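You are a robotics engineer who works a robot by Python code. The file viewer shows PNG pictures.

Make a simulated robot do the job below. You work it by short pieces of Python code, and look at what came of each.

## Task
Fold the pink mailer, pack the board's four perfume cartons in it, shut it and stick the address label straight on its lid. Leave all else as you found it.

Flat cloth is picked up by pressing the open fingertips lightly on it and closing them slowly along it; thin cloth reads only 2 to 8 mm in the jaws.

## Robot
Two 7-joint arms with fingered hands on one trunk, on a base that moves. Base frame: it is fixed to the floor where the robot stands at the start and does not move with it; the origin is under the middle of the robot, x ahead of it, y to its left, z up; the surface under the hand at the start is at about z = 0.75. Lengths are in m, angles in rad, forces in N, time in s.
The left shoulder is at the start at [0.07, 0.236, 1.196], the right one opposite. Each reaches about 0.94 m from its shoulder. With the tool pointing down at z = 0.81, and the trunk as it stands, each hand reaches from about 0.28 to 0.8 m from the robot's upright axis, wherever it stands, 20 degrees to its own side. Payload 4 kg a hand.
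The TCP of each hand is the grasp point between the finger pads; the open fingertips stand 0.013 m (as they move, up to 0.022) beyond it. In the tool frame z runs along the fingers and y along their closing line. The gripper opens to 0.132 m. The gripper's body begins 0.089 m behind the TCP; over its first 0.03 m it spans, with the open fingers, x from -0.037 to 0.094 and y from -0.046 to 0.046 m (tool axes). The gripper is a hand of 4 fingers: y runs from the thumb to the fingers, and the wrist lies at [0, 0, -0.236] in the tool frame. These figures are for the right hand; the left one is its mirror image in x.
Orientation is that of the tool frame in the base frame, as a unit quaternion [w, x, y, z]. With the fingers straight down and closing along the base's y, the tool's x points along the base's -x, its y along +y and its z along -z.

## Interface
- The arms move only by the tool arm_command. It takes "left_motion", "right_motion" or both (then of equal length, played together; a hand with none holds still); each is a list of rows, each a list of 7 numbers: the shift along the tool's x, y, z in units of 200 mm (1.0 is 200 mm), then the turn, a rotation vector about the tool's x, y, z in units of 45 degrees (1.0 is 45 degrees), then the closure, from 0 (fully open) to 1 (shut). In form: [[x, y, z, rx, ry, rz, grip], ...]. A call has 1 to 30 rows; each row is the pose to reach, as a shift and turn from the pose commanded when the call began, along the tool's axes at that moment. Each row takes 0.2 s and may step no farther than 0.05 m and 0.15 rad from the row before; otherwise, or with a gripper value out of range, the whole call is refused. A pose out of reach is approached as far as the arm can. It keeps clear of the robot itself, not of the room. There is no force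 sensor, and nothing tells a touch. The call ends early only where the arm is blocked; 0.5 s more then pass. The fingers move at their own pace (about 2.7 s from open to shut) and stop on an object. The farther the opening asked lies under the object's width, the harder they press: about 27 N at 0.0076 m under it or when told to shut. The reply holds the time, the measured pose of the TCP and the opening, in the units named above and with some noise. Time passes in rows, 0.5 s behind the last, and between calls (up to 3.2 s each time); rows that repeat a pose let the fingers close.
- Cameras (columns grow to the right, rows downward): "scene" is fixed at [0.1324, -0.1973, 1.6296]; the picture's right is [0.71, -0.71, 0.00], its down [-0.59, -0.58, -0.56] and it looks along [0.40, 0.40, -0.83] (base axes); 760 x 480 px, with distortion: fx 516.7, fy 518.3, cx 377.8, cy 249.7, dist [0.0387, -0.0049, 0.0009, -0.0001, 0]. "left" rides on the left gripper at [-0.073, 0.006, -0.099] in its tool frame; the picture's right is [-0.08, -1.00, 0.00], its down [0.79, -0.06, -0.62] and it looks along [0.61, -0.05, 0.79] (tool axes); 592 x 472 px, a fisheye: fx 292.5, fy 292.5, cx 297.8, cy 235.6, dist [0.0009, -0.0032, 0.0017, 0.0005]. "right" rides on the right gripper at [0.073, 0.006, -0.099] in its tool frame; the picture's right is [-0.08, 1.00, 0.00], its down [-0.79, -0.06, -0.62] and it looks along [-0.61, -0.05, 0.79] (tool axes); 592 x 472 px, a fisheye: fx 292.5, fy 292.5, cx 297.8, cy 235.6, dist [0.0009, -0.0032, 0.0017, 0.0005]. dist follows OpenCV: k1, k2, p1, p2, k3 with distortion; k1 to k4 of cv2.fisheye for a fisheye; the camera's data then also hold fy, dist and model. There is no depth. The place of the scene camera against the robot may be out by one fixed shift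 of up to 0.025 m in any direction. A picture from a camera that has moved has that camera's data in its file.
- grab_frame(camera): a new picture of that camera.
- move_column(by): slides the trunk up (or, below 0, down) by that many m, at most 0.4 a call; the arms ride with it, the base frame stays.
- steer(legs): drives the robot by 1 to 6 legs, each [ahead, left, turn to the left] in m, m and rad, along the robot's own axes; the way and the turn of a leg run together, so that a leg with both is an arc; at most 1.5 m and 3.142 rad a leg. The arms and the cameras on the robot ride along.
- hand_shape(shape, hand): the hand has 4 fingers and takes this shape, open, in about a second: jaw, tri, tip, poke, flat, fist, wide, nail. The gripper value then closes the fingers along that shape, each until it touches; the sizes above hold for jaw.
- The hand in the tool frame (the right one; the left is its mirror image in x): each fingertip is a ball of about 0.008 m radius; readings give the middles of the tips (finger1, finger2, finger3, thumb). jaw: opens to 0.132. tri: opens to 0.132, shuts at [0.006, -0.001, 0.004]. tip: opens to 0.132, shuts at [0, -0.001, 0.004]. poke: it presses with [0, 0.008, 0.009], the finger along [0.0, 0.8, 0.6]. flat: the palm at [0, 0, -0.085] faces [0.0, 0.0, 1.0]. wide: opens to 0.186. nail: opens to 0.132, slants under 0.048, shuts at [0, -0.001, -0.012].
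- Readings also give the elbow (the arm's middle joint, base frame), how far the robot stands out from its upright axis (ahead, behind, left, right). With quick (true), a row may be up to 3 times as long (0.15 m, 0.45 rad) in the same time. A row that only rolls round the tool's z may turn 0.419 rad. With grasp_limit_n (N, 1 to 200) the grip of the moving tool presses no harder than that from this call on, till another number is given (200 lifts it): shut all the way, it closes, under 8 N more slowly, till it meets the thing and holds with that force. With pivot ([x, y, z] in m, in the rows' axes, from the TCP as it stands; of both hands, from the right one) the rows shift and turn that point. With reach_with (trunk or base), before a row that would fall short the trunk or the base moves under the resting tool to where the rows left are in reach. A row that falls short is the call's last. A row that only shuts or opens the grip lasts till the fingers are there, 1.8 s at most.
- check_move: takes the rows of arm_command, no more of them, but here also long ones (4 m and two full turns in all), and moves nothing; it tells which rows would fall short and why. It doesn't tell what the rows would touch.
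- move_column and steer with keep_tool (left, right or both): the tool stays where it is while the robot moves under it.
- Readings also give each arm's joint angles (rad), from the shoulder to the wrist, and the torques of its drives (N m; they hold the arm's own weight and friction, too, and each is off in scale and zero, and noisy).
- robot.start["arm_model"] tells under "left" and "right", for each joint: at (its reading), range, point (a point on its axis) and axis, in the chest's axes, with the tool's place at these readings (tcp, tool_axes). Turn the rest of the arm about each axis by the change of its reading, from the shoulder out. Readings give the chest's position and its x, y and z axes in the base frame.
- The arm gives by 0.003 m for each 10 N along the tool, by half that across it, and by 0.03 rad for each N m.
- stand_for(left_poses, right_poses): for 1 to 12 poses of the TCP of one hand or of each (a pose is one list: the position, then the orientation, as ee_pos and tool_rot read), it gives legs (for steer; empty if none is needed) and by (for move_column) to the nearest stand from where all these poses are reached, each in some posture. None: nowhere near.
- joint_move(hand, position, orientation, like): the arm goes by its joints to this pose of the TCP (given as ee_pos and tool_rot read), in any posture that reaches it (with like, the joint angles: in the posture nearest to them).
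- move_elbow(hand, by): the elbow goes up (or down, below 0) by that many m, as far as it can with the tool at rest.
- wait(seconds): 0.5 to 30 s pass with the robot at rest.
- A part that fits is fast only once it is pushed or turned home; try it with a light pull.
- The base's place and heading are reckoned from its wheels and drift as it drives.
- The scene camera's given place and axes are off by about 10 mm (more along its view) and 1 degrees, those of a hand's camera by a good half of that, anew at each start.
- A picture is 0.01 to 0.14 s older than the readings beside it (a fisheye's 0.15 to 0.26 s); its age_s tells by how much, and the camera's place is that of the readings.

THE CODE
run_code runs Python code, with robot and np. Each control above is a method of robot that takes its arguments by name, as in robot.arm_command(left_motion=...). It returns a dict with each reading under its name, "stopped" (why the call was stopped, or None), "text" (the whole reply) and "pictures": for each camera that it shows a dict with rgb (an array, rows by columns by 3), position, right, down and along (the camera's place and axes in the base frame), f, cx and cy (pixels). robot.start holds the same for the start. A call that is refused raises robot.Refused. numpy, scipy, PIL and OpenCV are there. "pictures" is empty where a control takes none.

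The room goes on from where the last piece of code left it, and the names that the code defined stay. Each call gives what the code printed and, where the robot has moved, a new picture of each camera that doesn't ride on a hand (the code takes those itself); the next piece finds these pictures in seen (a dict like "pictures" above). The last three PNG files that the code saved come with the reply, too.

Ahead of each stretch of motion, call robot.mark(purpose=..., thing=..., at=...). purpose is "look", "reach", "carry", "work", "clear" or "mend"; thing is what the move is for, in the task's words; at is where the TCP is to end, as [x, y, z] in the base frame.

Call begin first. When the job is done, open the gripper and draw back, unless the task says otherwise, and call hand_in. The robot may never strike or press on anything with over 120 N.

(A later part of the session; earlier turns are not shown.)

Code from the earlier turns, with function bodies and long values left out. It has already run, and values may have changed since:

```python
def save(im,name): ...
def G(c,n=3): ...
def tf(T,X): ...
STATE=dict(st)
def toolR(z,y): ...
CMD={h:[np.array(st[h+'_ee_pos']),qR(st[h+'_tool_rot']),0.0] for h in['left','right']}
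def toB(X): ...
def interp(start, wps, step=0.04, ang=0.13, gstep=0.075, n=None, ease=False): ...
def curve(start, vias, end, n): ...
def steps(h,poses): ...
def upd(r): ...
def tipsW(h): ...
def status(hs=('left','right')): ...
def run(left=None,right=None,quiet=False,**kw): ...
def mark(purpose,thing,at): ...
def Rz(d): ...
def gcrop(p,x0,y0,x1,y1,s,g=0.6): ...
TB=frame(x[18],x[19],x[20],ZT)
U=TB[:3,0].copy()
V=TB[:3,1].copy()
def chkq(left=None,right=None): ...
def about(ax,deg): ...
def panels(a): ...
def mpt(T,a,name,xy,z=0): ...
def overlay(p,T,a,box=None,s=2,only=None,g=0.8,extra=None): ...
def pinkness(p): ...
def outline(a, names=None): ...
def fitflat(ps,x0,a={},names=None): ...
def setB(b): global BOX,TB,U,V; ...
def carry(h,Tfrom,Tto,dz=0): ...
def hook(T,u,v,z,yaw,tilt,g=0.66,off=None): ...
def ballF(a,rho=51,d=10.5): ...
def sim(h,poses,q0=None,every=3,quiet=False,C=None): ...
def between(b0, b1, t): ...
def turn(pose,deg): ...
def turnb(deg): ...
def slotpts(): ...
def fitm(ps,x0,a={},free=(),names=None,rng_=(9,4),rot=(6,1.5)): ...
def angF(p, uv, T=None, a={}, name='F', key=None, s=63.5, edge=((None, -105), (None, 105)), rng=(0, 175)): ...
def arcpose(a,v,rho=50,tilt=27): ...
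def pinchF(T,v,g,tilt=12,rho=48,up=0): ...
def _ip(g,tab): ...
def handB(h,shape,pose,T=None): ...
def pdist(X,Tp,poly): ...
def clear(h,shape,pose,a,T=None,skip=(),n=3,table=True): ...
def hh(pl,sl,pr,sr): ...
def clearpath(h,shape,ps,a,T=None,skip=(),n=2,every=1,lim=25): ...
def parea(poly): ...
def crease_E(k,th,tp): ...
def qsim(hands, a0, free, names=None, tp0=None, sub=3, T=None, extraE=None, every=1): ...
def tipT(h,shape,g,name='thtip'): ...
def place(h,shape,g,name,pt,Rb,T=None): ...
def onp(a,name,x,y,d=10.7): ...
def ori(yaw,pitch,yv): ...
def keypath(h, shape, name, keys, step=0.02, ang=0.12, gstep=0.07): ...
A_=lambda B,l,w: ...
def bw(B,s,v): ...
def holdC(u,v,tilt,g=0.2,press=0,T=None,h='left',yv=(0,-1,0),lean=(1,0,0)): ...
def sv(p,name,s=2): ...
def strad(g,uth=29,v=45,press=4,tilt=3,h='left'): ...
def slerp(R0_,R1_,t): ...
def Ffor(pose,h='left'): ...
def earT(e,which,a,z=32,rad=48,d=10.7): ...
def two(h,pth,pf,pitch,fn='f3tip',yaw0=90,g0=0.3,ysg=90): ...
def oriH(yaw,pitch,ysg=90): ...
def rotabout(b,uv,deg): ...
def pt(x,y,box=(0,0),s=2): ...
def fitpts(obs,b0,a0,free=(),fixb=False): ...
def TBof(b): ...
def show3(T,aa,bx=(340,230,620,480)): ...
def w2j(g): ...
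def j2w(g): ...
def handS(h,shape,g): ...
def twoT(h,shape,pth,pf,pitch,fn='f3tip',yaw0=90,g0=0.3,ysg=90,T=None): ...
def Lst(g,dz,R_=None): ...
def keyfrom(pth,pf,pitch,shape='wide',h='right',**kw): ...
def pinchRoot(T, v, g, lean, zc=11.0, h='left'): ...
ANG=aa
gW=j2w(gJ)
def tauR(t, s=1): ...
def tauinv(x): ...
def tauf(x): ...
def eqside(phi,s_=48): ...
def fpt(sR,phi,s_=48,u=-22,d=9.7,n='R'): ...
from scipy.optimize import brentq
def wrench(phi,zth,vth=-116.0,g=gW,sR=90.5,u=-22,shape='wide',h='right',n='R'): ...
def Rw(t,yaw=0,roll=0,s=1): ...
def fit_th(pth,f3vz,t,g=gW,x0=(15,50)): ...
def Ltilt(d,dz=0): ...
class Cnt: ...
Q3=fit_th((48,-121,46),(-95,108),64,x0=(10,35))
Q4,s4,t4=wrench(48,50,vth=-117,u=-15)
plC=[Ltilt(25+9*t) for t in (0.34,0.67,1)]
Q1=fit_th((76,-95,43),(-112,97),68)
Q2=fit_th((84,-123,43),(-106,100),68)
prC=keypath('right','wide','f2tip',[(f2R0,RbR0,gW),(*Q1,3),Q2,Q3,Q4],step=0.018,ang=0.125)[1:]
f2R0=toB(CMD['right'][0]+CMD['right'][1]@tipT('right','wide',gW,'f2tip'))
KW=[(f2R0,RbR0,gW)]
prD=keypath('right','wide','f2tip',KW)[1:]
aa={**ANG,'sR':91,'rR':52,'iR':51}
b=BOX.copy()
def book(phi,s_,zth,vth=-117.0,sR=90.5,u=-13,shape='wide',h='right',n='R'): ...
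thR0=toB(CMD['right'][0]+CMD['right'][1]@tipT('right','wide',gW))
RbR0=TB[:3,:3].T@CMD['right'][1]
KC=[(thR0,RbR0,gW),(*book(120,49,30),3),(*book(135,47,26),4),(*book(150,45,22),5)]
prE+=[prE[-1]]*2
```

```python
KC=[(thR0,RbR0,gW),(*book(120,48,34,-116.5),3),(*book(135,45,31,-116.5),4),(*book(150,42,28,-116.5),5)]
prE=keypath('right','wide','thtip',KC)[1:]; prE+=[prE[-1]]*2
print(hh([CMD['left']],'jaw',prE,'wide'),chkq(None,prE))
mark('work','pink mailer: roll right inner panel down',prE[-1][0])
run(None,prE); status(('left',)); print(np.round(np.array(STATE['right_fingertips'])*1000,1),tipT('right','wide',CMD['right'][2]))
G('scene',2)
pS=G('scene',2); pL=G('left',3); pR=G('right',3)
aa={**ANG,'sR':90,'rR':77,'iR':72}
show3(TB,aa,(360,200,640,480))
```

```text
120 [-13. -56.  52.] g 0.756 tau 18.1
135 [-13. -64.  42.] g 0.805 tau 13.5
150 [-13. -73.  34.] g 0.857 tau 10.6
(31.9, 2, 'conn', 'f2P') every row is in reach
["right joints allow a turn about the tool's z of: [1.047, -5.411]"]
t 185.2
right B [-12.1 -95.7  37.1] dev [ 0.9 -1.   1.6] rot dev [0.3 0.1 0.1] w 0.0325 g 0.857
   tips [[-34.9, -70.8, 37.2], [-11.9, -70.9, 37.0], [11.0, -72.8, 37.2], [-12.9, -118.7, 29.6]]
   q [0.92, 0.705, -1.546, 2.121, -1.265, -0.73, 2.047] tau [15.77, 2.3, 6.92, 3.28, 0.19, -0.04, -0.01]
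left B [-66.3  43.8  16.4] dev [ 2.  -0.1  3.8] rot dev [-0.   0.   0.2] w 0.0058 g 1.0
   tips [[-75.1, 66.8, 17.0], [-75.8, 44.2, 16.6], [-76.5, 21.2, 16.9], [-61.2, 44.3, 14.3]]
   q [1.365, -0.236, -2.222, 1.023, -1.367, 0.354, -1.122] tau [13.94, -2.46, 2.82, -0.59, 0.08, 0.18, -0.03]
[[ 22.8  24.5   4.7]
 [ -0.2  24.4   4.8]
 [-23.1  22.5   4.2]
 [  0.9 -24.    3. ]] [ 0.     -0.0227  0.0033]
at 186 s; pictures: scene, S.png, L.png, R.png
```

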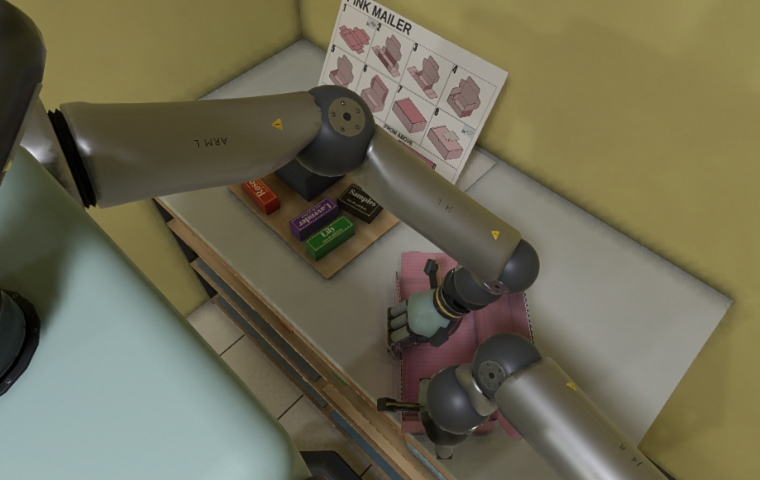

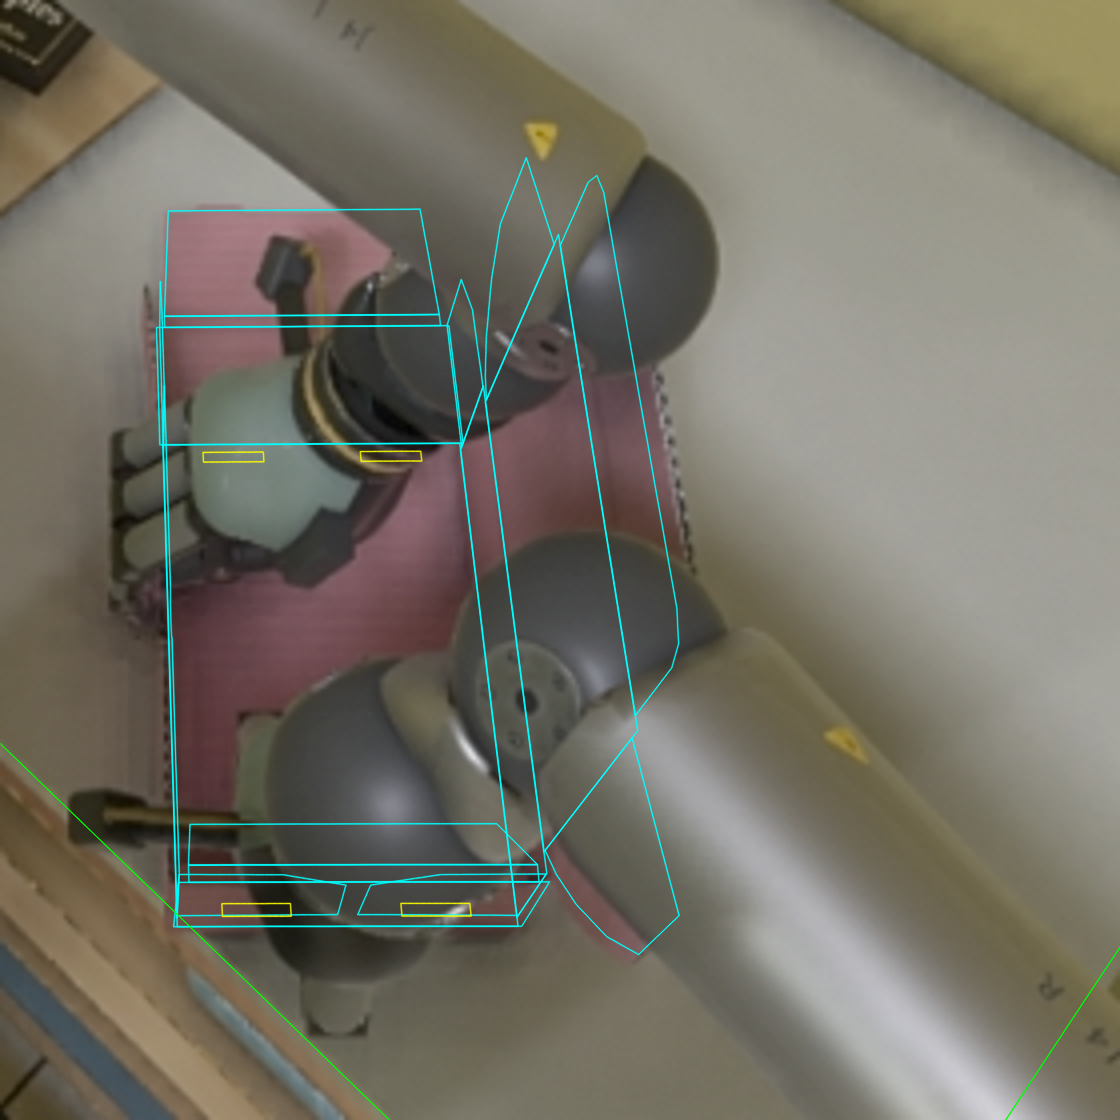

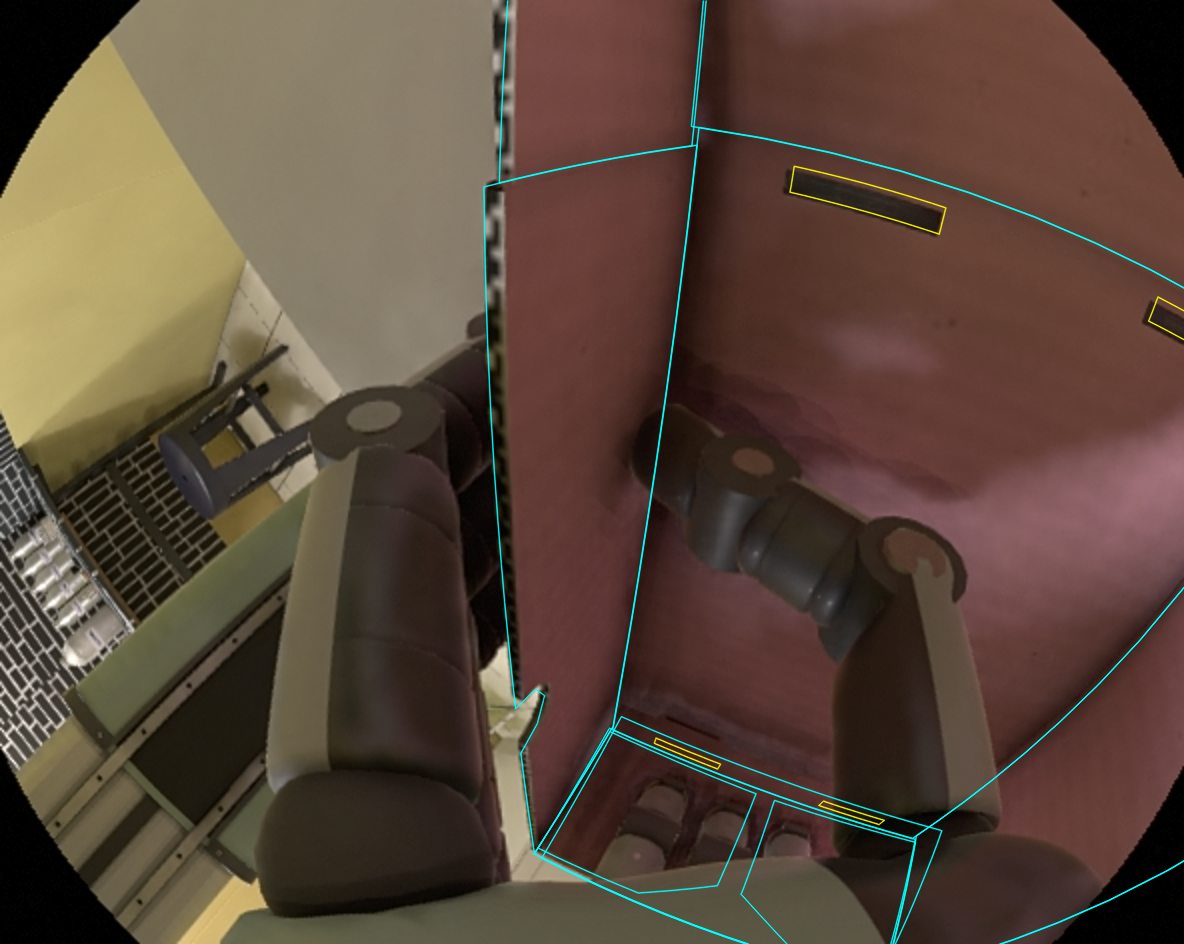

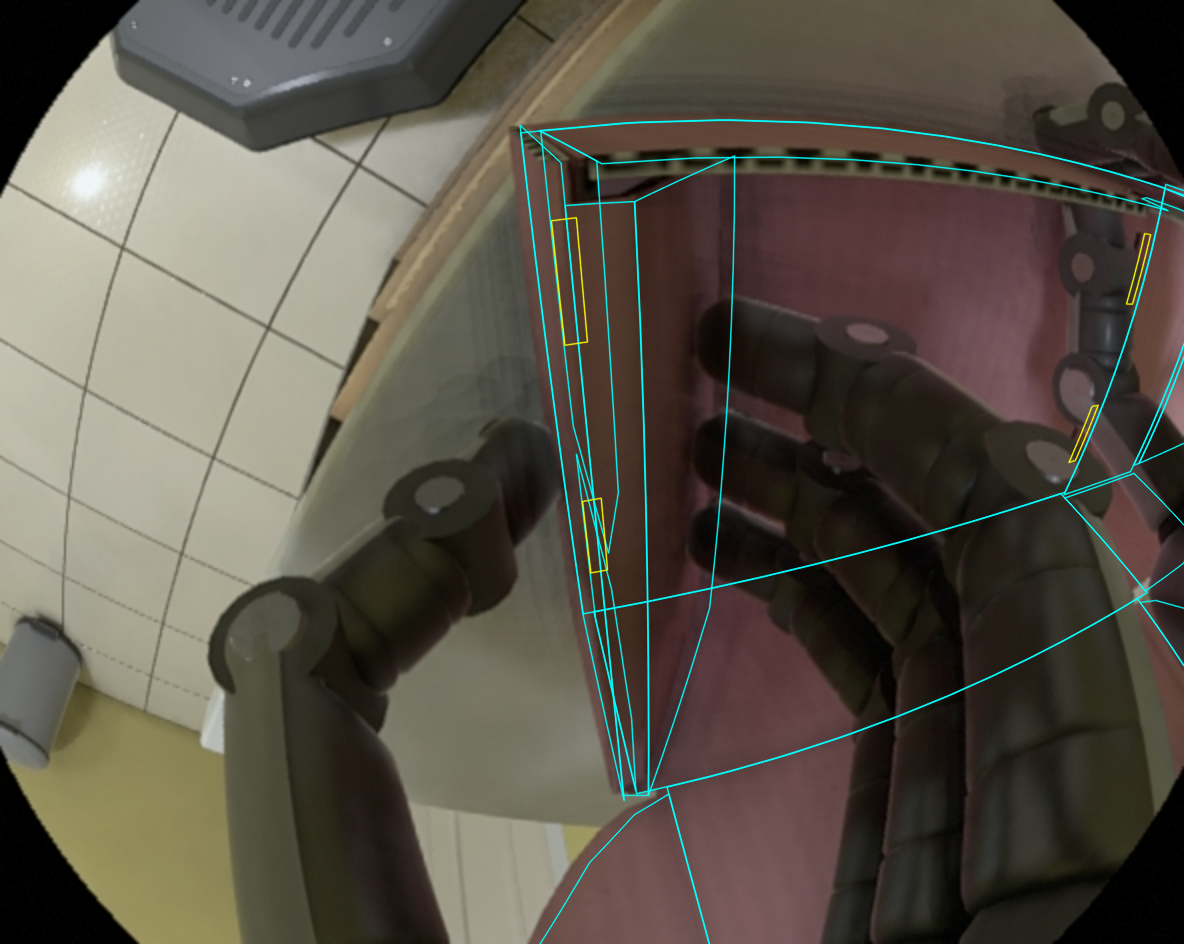

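```python
g0_=CMD['right'][2]; thR0=toB(CMD['right'][0]+CMD['right'][1]@tipT('right','wide',g0_)); RbR0=TB[:3,:3].T@CMD['right'][1]
KC=[(thR0,RbR0,g0_),(*book(165,41,24,-117),4),(*book(180,41,20,-117.5),4)]
prE=keypath('right','wide','thtip',KC)[1:]; prE+=[(prE[-1][0],prE[-1][1],1.0)]*2
print(np.round(toB(prE[-1][0]),1),chkq(None,prE))
mark('work','pink mailer: press right tabs home',prE[-1][0])
run(None,prE); status(('left',)); print(np.round(np.array(STATE['right_fingertips'])*1000,1))
G('scene',2)
pS=G('scene',2); pL=G('left',3); pR=G('right',3)
aa={**ANG,'sR':90,'rR':90,'iR':90}
save(gcrop(pL,280,330,480,460,6,0.55),'/tmp/L.png'); save(gcrop(pR,220,40,440,420,3,0.6),'/tmp/R.png'); save(overlay(pR,TB,aa,None,2),'/tmp/R2.png')
```

```text
165 [-13. -82.  28.] g 0.907 tau 9.2
180 [-13. -92.  24.] g 0.96 tau 10.8
[ -13.  -104.9   26.3] every row is in reach
["right joints allow a turn about the tool's z of: [1.047, -5.236]"]
t 188.2
right B [ -12.7 -102.6   33.1] dev [0.3 2.3 6.8] rot dev [ 0.3  0.1 -0.1] w 0.0219 g 1.0
   tips [[-35.8, -84.9, 31.8], [-12.8, -85.5, 31.8], [11.0, -85.6, 32.6], [-12.9, -116.6, 29.7]]
   q [0.92, 0.73, -1.571, 2.133, -1.225, -0.74, 2.025] tau [9.19, 4.19, 2.17, 1.04, -0.79, 0.91, 0.0]
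left B [-66.5  43.6  16.3] dev [ 1.8 -0.3  3.7] rot dev [-0.1 -0.1  0.2] w 0.0059 g 1.0
   tips [[-75.4, 66.6, 16.9], [-76.1, 44.0, 16.4], [-76.8, 21.0, 16.8], [-61.5, 44.1, 14.2]]
   q [1.365, -0.236, -2.222, 1.023, -1.368, 0.356, -1.122] tau [14.21, -2.61, 2.57, -0.82, -0.09, 0.1, 0.01]
[[ 23.1  17.1   4.7]
 [  0.1  16.5   4.6]
 [-23.7  16.7   3.7]
 [  0.1 -14.4   0.7]]
at 188 s; pictures: scene, L.png, R.png, R2.png
```

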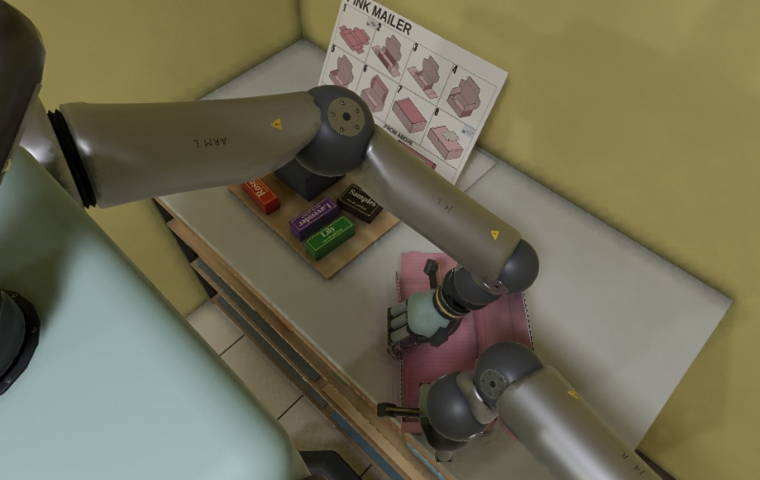

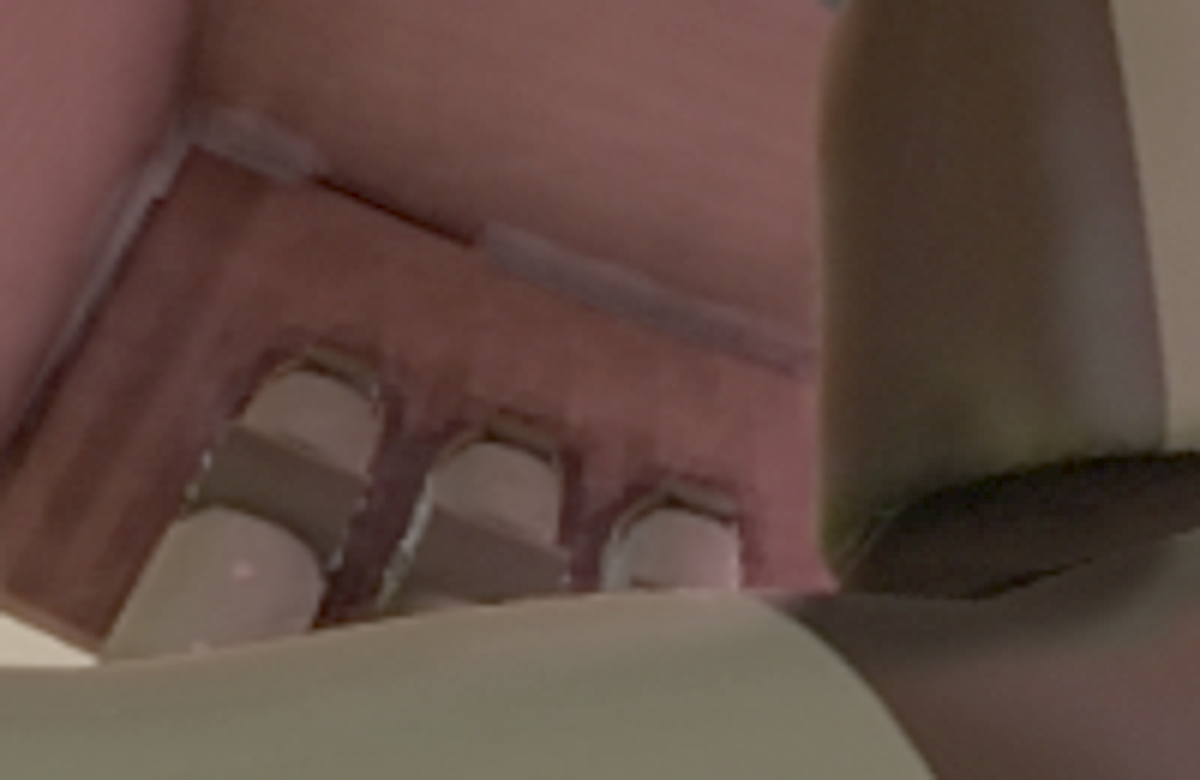

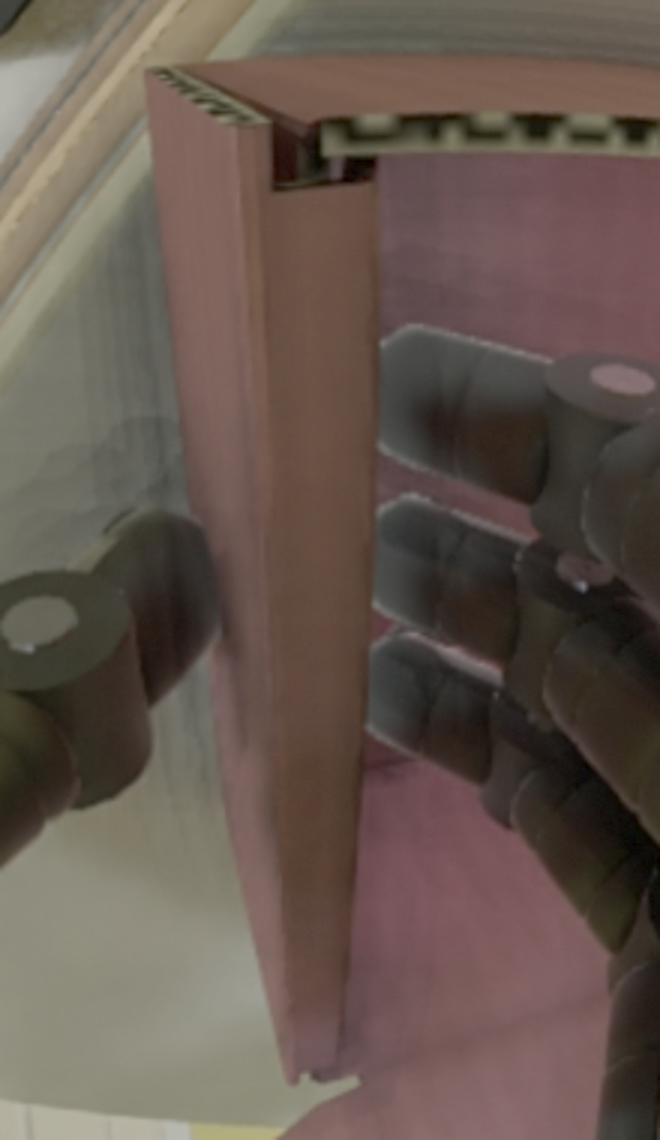

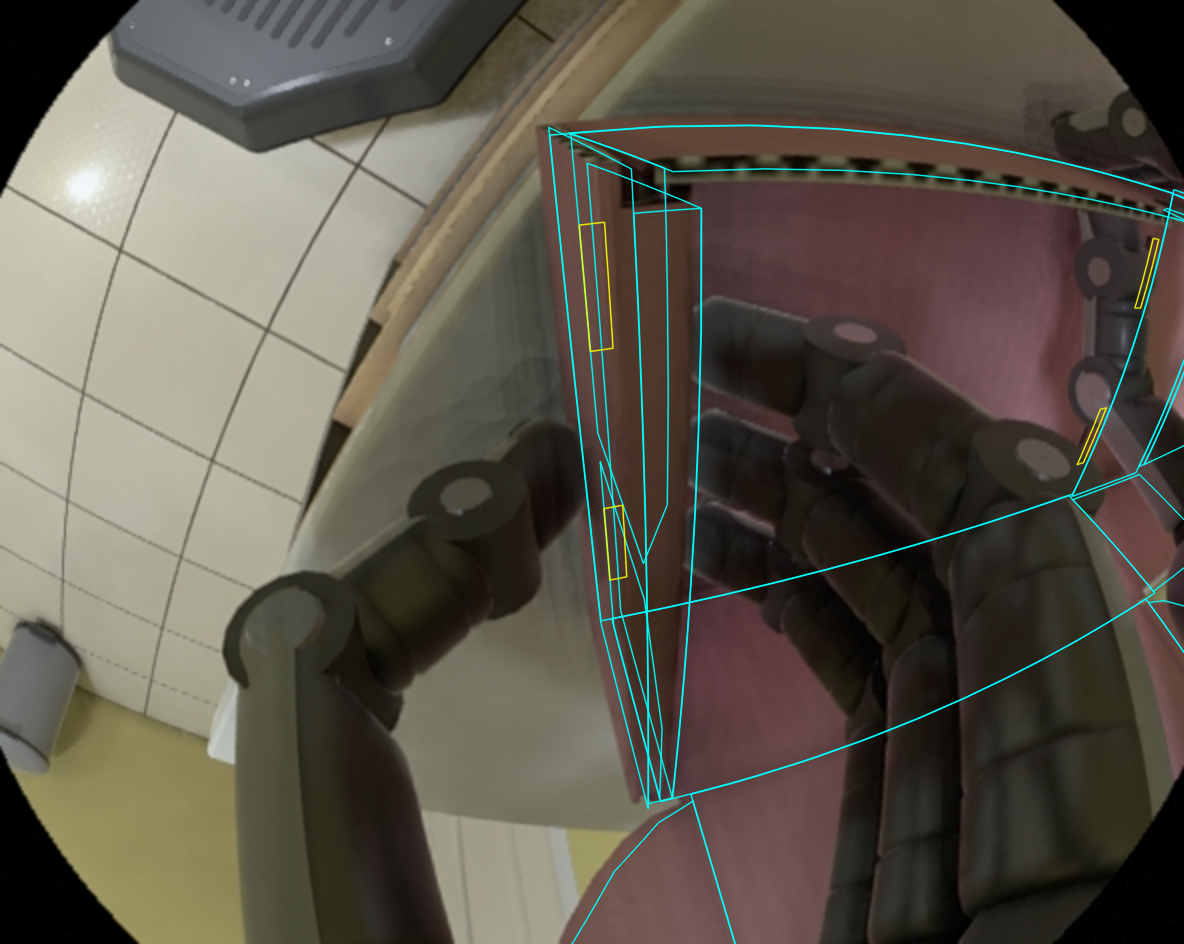

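```python
cR=CMD['right']; thW=tipsW('right')[3]
Rn_=about(U,6)@cR[1]
print(np.round(TB[:3,:3].T@Rn_[:,1],2))
p1=cR[0]+[0,0,0.0065]; p1=thW+about(U,6)@(p1-thW)
prF=interp(cR,[(p1,Rn_,1.0,3)])+[(p1,Rn_,1.0)]*2
mark('work','pink mailer: press right tabs home',p1)
run(None,prF); print(np.round(np.array(STATE['right_fingertips'])*1000,1))
G('scene',2)
pS=G('scene',2); pL=G('left',3); pR=G('right',3)
save(gcrop(pL,280,330,480,460,6,0.55),'/tmp/L.png'); save(gcrop(pR,220,40,440,420,3,0.6),'/tmp/R.png')
```

```text
[-0.    0.96  0.29]
["right joints allow a turn about the tool's z of: [1.222, -5.061]"]
t 189.8
right B [ -12.1 -107.5   33.8] dev [ 0.9 -2.3 -0.2] rot dev [-0.2  0.1 -0.1] w 0.0146 g 1.0
   tips [[-34.9, -96.2, 33.8], [-12.0, -96.4, 34.5], [11.3, -96.1, 34.5], [-12.3, -117.5, 29.9]]
   q [0.857, 0.831, -1.571, 2.196, -1.03, -0.813, 1.85] tau [15.33, 2.52, 7.99, 4.85, 1.16, -0.18, 0.01]
[[ 22.9  10.8   3.2]
 [  0.   10.9   2.5]
 [-23.3  11.2   2.6]
 [  0.2 -10.7   0.9]]
at 190 s; pictures: scene, L.png, R.png
```

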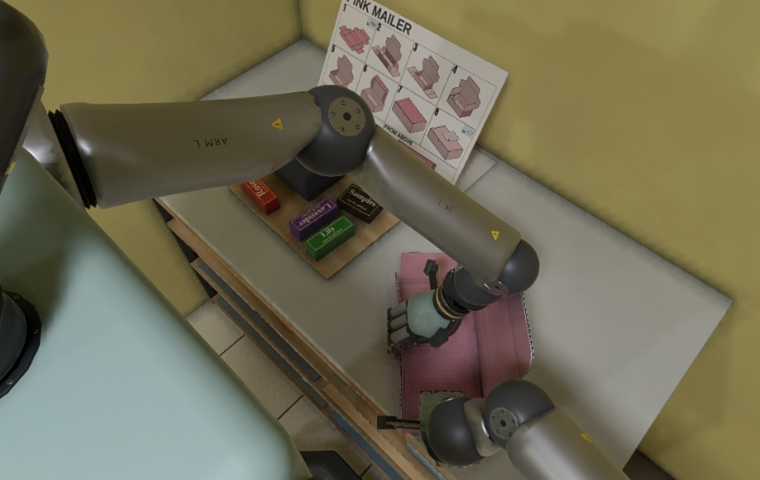

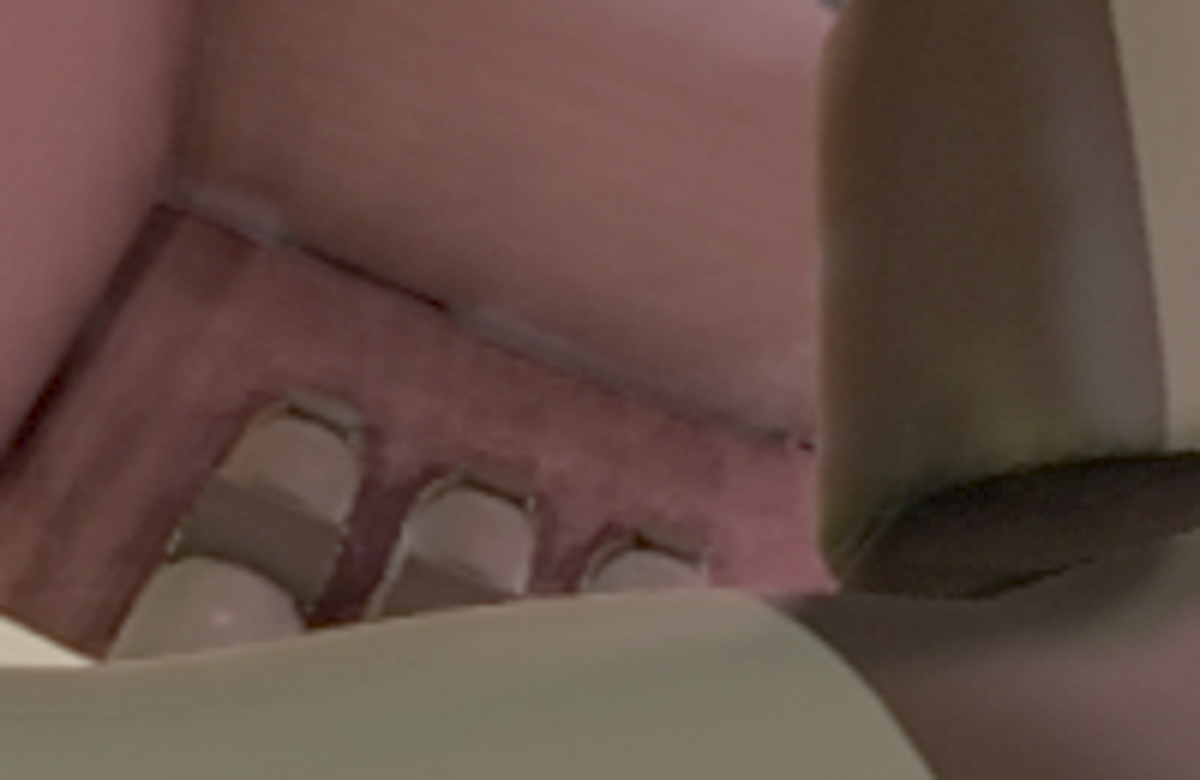

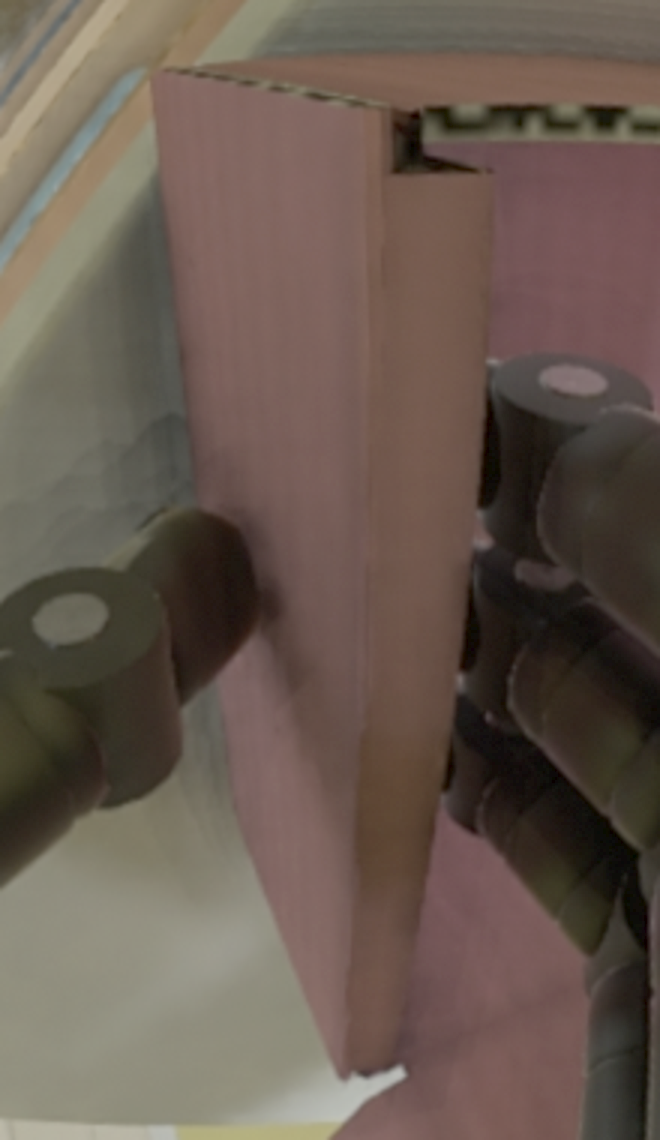

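```python
ANG.update({'sR':90,'rR':90,'iR':90,'F':89,'B':89})
MV=np.diag([1,-1,1.]); MX=np.diag([-1,1,1.])
def mirK(k): return (MV@np.array(k[0],float),MV@k[1]@MX,*k[2:])
cR=CMD['right']; thW=tipsW('right')[3]; Rd=about(U,-7)
pS_=(thW+Rd@(cR[0]-thW)+[0,0,-0.001],Rd@cR[1],1.0)
prF=interp(cR,[(*pS_,3)])
# left lets go
cL=CMD['left']; RbL0=TB[:3,:3].T@cL[1]; Rv=toolR([0,0,-1],[-1,0,0])
def tcpK(pt_,Rb,g,T=None): T=TB if T is None else T; return (tf(T,np.array(pt_,float)/1000),T[:3,:3]@Rb,g)
plF=[cL]*2+interp(cL,[(*tcpK((-68,44,19),RbL0,0.9),2),(*tcpK((-68,45,45),slerp(RbL0,Rv,0.35),0.72),3),(*tcpK((-80,55,92),slerp(RbL0,Rv,0.9),0.5),3),(*tcpK((-125,85,125),Rz(15)@Rv,0.3),3)])
clearpath('left','jaw',plF,ANG,n=2,lim=14)
print(len(plF),steps('left',plF),hh(plF,'jaw',prF,'wide'),chkq(plF,prF))
BN=np.array([0.431,0.02,46.0]); TN=TBof(BN)
def boxpath(b0,b1,via,n):
    o=[]
    for t in np.arange(1,n+1)/n:
        t=0.6*t+0.4*(3*t*t-2*t**3); o.append(np.r_[(1-t)**2*b0[:2]+2*t*(1-t)*np.array(via)+t*t*b1[:2],b0[2]+(b1[2]-b0[2])*t])
    return o
BP=boxpath(BOX,BN,(0.42,-0.10),18)
for b_ in BP:
    T_=TBof(b_); P_=panels(ANG); W_=np.vstack([tf(T_,tf(P_[k][0],np.c_[np.array(P_[k][1],float),np.zeros(len(P_[k][1]))])/1000) for k in('sL','iL','eBL','eFL')])
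    e_=np.vstack([np.linspace(W_[i],W_[i+1],8) for i in range(len(W_)-1)])
    print(np.round(b_,3),round(1000*np.hypot(np.maximum(0.415-e_[:,0],0),np.maximum(0.215-e_[:,1],0)).min()),end=' | ')
```

```text
0 [('flap', -15.5, 'wrist'), ('lid', -9.7, 'wrist')]
  1 [('flap', -15.5, 'wrist'), ('lid', -9.7, 'wrist')]
  2 [('flap', -15.5, 'wrist'), ('lid', -8.1, 'wrist')]
  3 [('flap', -15.4, 'wrist'), ('lid', -6.3, 'wrist')]
  4 [('flap', -3.0, 'wrist'), ('base', 5.7, 'thtip')]
  5 [('flap', 9.7, 'wrist'), ('F', 11.2, 'f1tip')]
13 (np.float64(0.021118712081942888), np.float64(0.08920252941843158)) (56.6, 2, 'conn', 'f2P') every row is in reach
[  0.43   -0.056 -42.605] 53 | [  0.429  -0.059 -38.605] 48 | [  0.429  -0.062 -34.074] 44 | [  0.428  -0.064 -29.089] 40 | [  0.427  -0.066 -23.726] 37 | [  0.426  -0.066 -18.059] 35 | [  0.426  -0.065 -12.166] 33 | [ 0.426 -0.062 -6.121] 36 | [ 0.426 -0.058  0.   ] 34 | [ 0.426 -0.053  6.121] 24 | [ 0.426 -0.046 12.166] 14 | [ 0.426 -0.037 18.059] 7 | [ 0.427 -0.028 23.726] 24 | [ 0.428 -0.018 29.089] 38 | [ 0.429 -0.008 34.074] 48 | [ 0.429  0.002 38.605] 51 | [ 0.43   0.011 42.605] 56 | [ 0.431  0.02  46.   ] 59 |
at 190 s; pictures: scene
```

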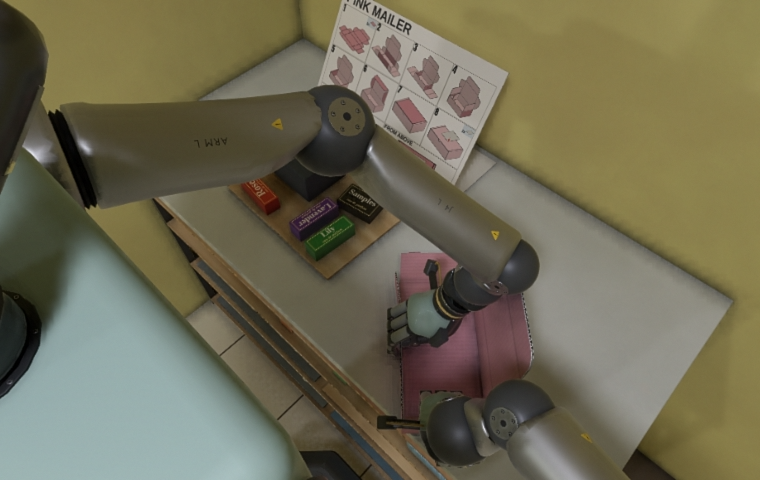

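```python
mark('clear','pink mailer: front wall',plF[-1][0])
run(plF,prF)
r=robot.hand_shape(shape='wide',hand='left'); upd(r); CMD['left'][2]=0.0
pS=G('scene',3); pL=G('left',3); pR=G('right',3)
bb,aa,sc_=fitm([pS,pL],BOX,ANG,free=('F','B','lid'),rng_=(3,2),rot=(1.5,1.5)); print(BOX,bb,aa)
show3(TBof(bb),aa,(360,200,640,480))
```

```text
["left joints allow a turn about the tool's z of: [2.618, -3.491]", "right joints allow a turn about the tool's z of: [1.047, -5.236]"]
t 193.0
left B [-124.7   86.5  126.2] dev [0.3 1.5 1.2] rot dev [-0.2  0.2 -0. ] w 0.0675 g 0.3
   tips [[-172.8, 97.7, 121.5], [-164.3, 76.1, 121.5], [-160.1, 53.7, 121.7], [-83.0, 98.0, 121.7]]
   q [1.623, 0.442, -1.995, 2.04, -1.187, -0.134, -0.548] tau [16.45, -0.75, 6.32, 0.37, -0.14, -0.02, -0.01]
right B [ -12.3 -105.6   32.5] dev [ 0.7 -0.8  1. ] rot dev [-0.2  0.3  0.1] w 0.0118 g 1.0
   tips [[-35.3, -96.5, 31.2], [-12.3, -95.5, 30.9], [10.6, -95.3, 29.3], [-11.8, -117.4, 28.8]]
   q [0.922, 0.714, -1.567, 2.122, -1.264, -0.724, 2.053] tau [14.81, 2.91, 6.44, 3.33, 0.18, -0.13, 0.14]
[  0.431   -0.0527 -46.    ] [  0.4276  -0.0498 -46.0766] {'F': 89.3, 'B': 87.5, 'lid': -3.1, 'eBR': 90, 'eFR': 90, 'wR': -13, 'sR': 90, 'rR': 90, 'iR': 90}
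at 194 s; pictures: scene, S.png, L.png, R.png
```

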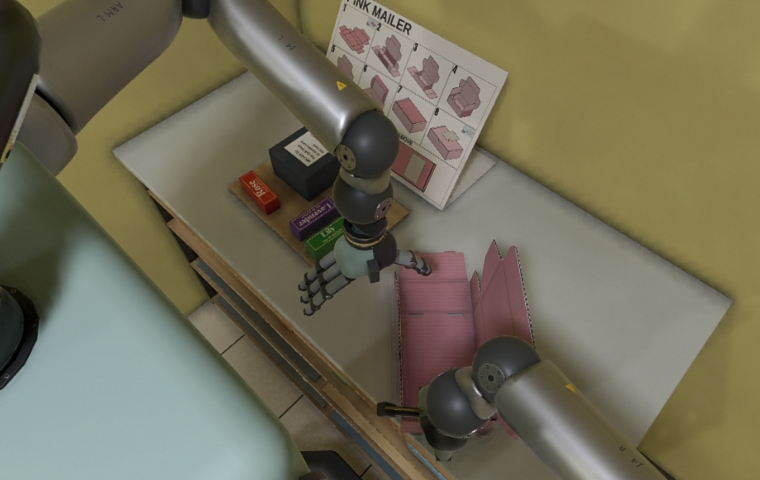

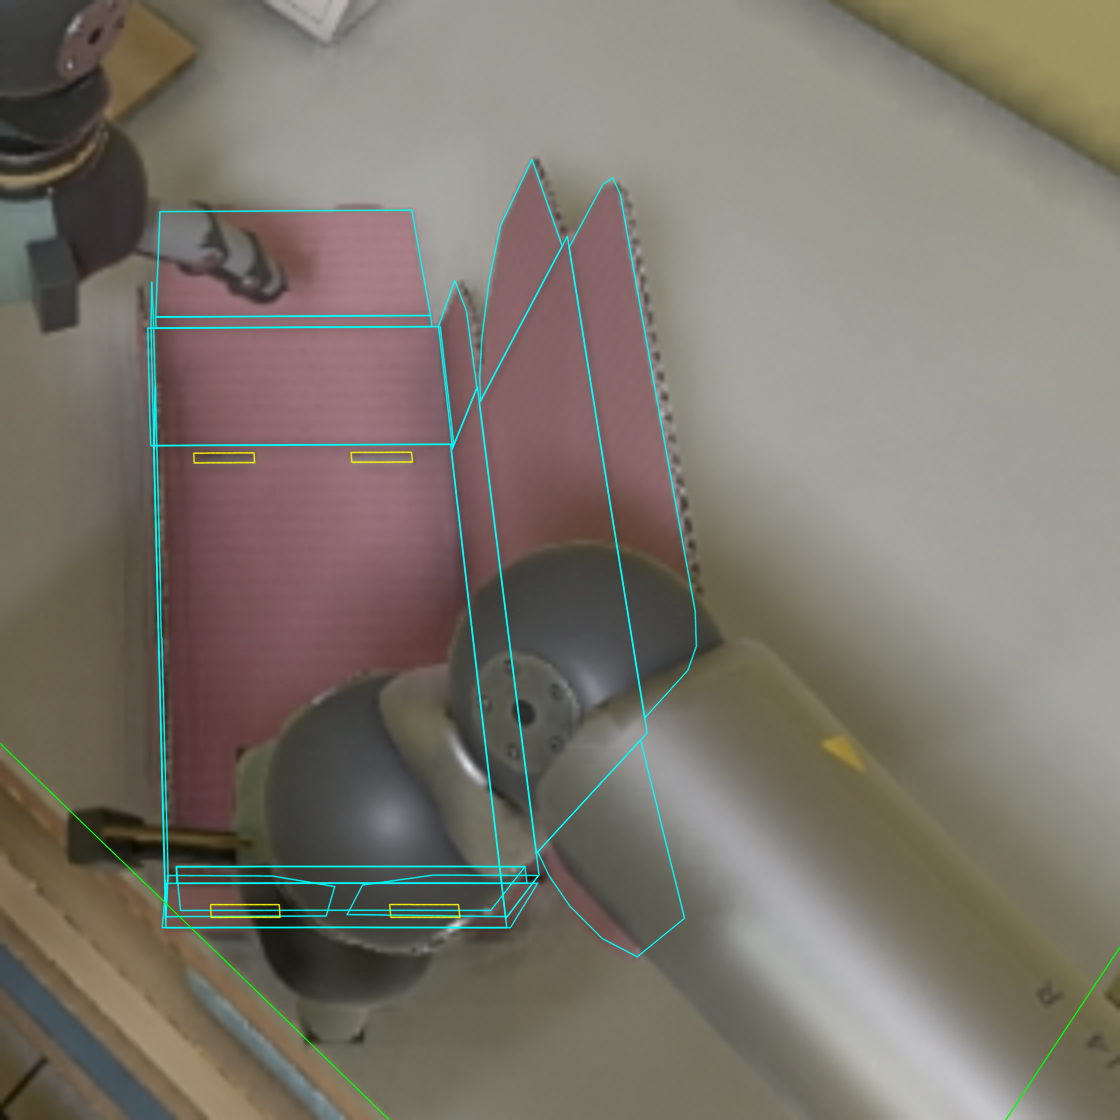

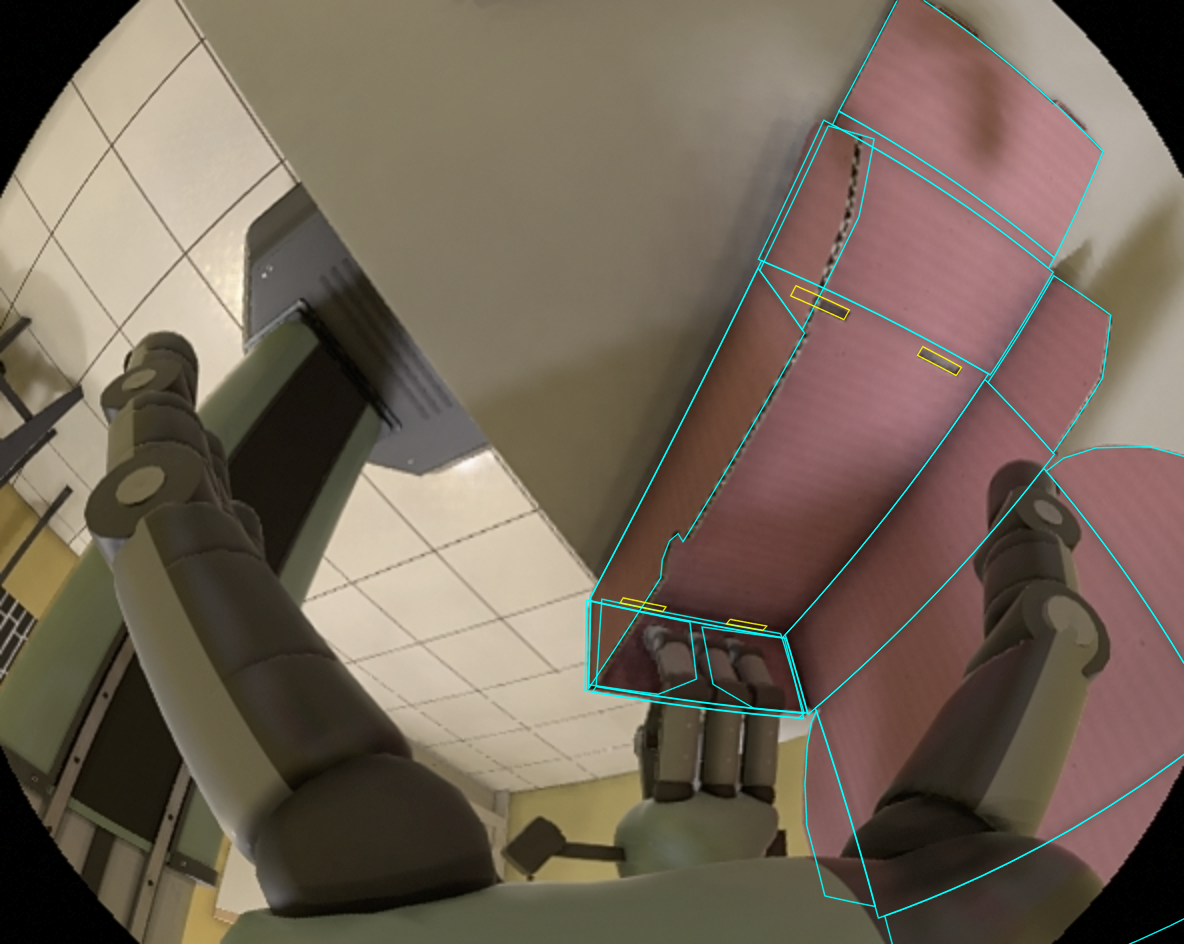

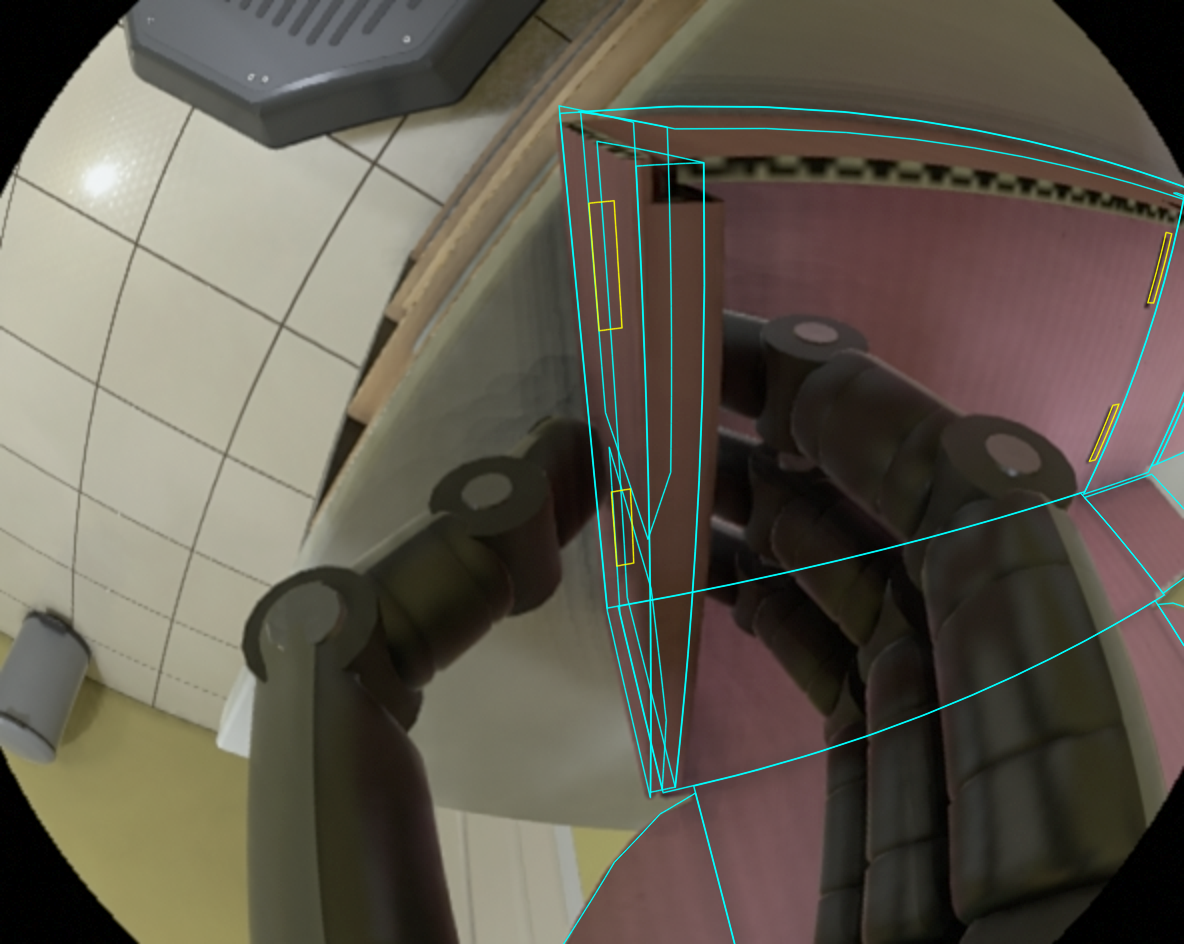

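```python
setB(np.array([0.4288,-0.051,-45.8])); ANG.update({'B':88,'lid':-3})
def boxpath(b0,b1,vias,n):
    o=[]
    for t in np.arange(1,n+1)/n:
        t=0.6*t+0.4*(3*t*t-2*t**3); Q=[b0[:2]]+[np.array(v_) for v_ in vias]+[b1[:2]]
        while len(Q)>1: Q=[a_*(1-t)+b_*t for a_,b_ in zip(Q[:-1],Q[1:])]
        o.append(np.r_[Q[0],b0[2]+(b1[2]-b0[2])*t])
    return o
BN=np.array([0.431,0.015,47.0]); TN=TBof(BN)
BP=boxpath(BOX,BN,[(0.425,-0.06),(0.42,-0.13)],18)
def boardgap(b_,a_):
    T_=TBof(b_); P_=panels(a_); W_=np.vstack([tf(T_,tf(P_[k][0],np.c_[np.array(P_[k][1],float),np.zeros(len(P_[k][1]))])/1000) for k in('sL','iL','eBL','eFL')])
    e_=np.vstack([np.linspace(W_[i],W_[i+1],8) for i in range(len(W_)-1)]); return round(1000*np.hypot(np.maximum(0.415-e_[:,0],0),np.maximum(0.215-e_[:,1],0)).min())
print([boardgap(b_,ANG) for b_ in BP],[boardgap(b_-[0,0,5],ANG) for b_ in BP])
prG=[carry('right',TB,TBof(b_),dz=0.001*min(1,(i+1)/2)) for i,b_ in enumerate(BP)]
kpreL=mirK(keyfrom((101,-208,32),(-101,-202,56),52))
ppreL=place('left','wide',0.0,'thtip',kpreL[0],kpreL[1],TN); print(ppreL[0])
plG=curve(CMD['left'],[(0.28,0.16,0.90),(0.23,0.22,0.86)],ppreL,18)
for i,(b_,p_) in enumerate(zip(BP,plG)):
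    c=clear('left','wide',p_,ANG,TBof(b_),n=1); print(c[0][0],c[0][1],end=' | ')
print(); print(steps('left',plG),steps('right',prG),chkq(plG,prG)); sim('right',prG,every=4); sim('left',plG,every=4)
```

```text
[48, 43, 39, 36, 35, 37, 41, 49, 51, 45, 40, 35, 42, 56, 66, 68, 67, 64] [59, 52, 46, 42, 39, 39, 40, 44, 51, 49, 41, 34, 27, 36, 48, 54, 52, 51]
[ 101 -208   32] [-101 -202   56] [98.21  0.    5.46] [ 0.3 -0.  -0. ]
[0.2798 0.1549 0.7784]
F (76.9, 'thtip') | F (77.1, 'thtip') | eFL (79.1, 'thtip') | eFL (80.6, 'thtip') | eFL (84.1, 'thtip') | eFL (91.9, 'thtip') | eFL (102.1, 'thtip') | eFL (111.9, 'thtip') | eFL (124.0, 'thtip') | table (119.4, 'thtip') | table (109.3, 'thtip') | table (97.8, 'thtip') | table (85.3, 'thtip') | table (72.2, 'thtip') | table (58.9, 'thtip') | table (45.9, 'thtip') | table (33.8, 'thtip') | table (23.0, 'thtip') | 
(np.float64(0.01908683330890603), np.float64(0.09639858777344792)) (np.float64(0.021322669750711693), np.float64(0.10775552671297776)) left hand would fall short: row 9 (row 9: joint 4 at its end (1 is at the shoulder); short by 0.011 m and 0.07 rad; another posture of the arm reaches the last pose)
0 [ 0.99  0.73 -1.65  2.11 -1.19 -0.68  1.97] 0.0 elbow [ 0.3  -0.44  1.14]
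4 [ 1.08  0.83 -1.71  2.05 -1.07 -0.51  1.48] 0.0 elbow [ 0.3  -0.47  1.17]
8 [ 1.15  0.84 -1.71  1.9  -1.07 -0.31  0.95] 0.0 elbow [ 0.3  -0.47  1.19]
12 [ 1.25  0.67 -1.77  1.68 -1.11 -0.15  0.54] 0.0 elbow [ 0.35 -0.43  1.2 ]
16 [ 1.32  0.38 -1.85  1.43 -1.13 -0.01  0.28] 0.0 elbow [ 0.39 -0.34  1.21]
17 [ 1.33  0.32 -1.86  1.37 -1.13  0.01  0.23] 0.0 elbow [ 0.4  -0.32  1.21]
0 [ 1.62  0.49 -2.    2.1  -1.17 -0.17 -0.5 ] 0.0 elbow [0.39 0.37 1.3 ]
4 [ 1.49  0.81 -1.93  2.38 -1.13 -0.35 -0.34] 0.0 elbow [0.33 0.47 1.27]
8 [ 1.09  1.24 -1.74  2.51 -0.89 -0.54 -0.49] 0.0006 elbow [0.19 0.55 1.23]
12 [ 0.61  1.42 -1.64  2.45 -0.28 -0.55 -0.79] 0.0 elbow [0.12 0.57 1.23]
16 [ 0.32  1.3  -1.56  2.3   0.09 -0.5  -0.83] 0.0 elbow [0.11 0.56 1.18]
17 [ 0.28  1.26 -1.54  2.27  0.14 -0.5  -0.82] 0.0 elbow [0.11 0.55 1.17]
at 194 s; pictures: scene
```

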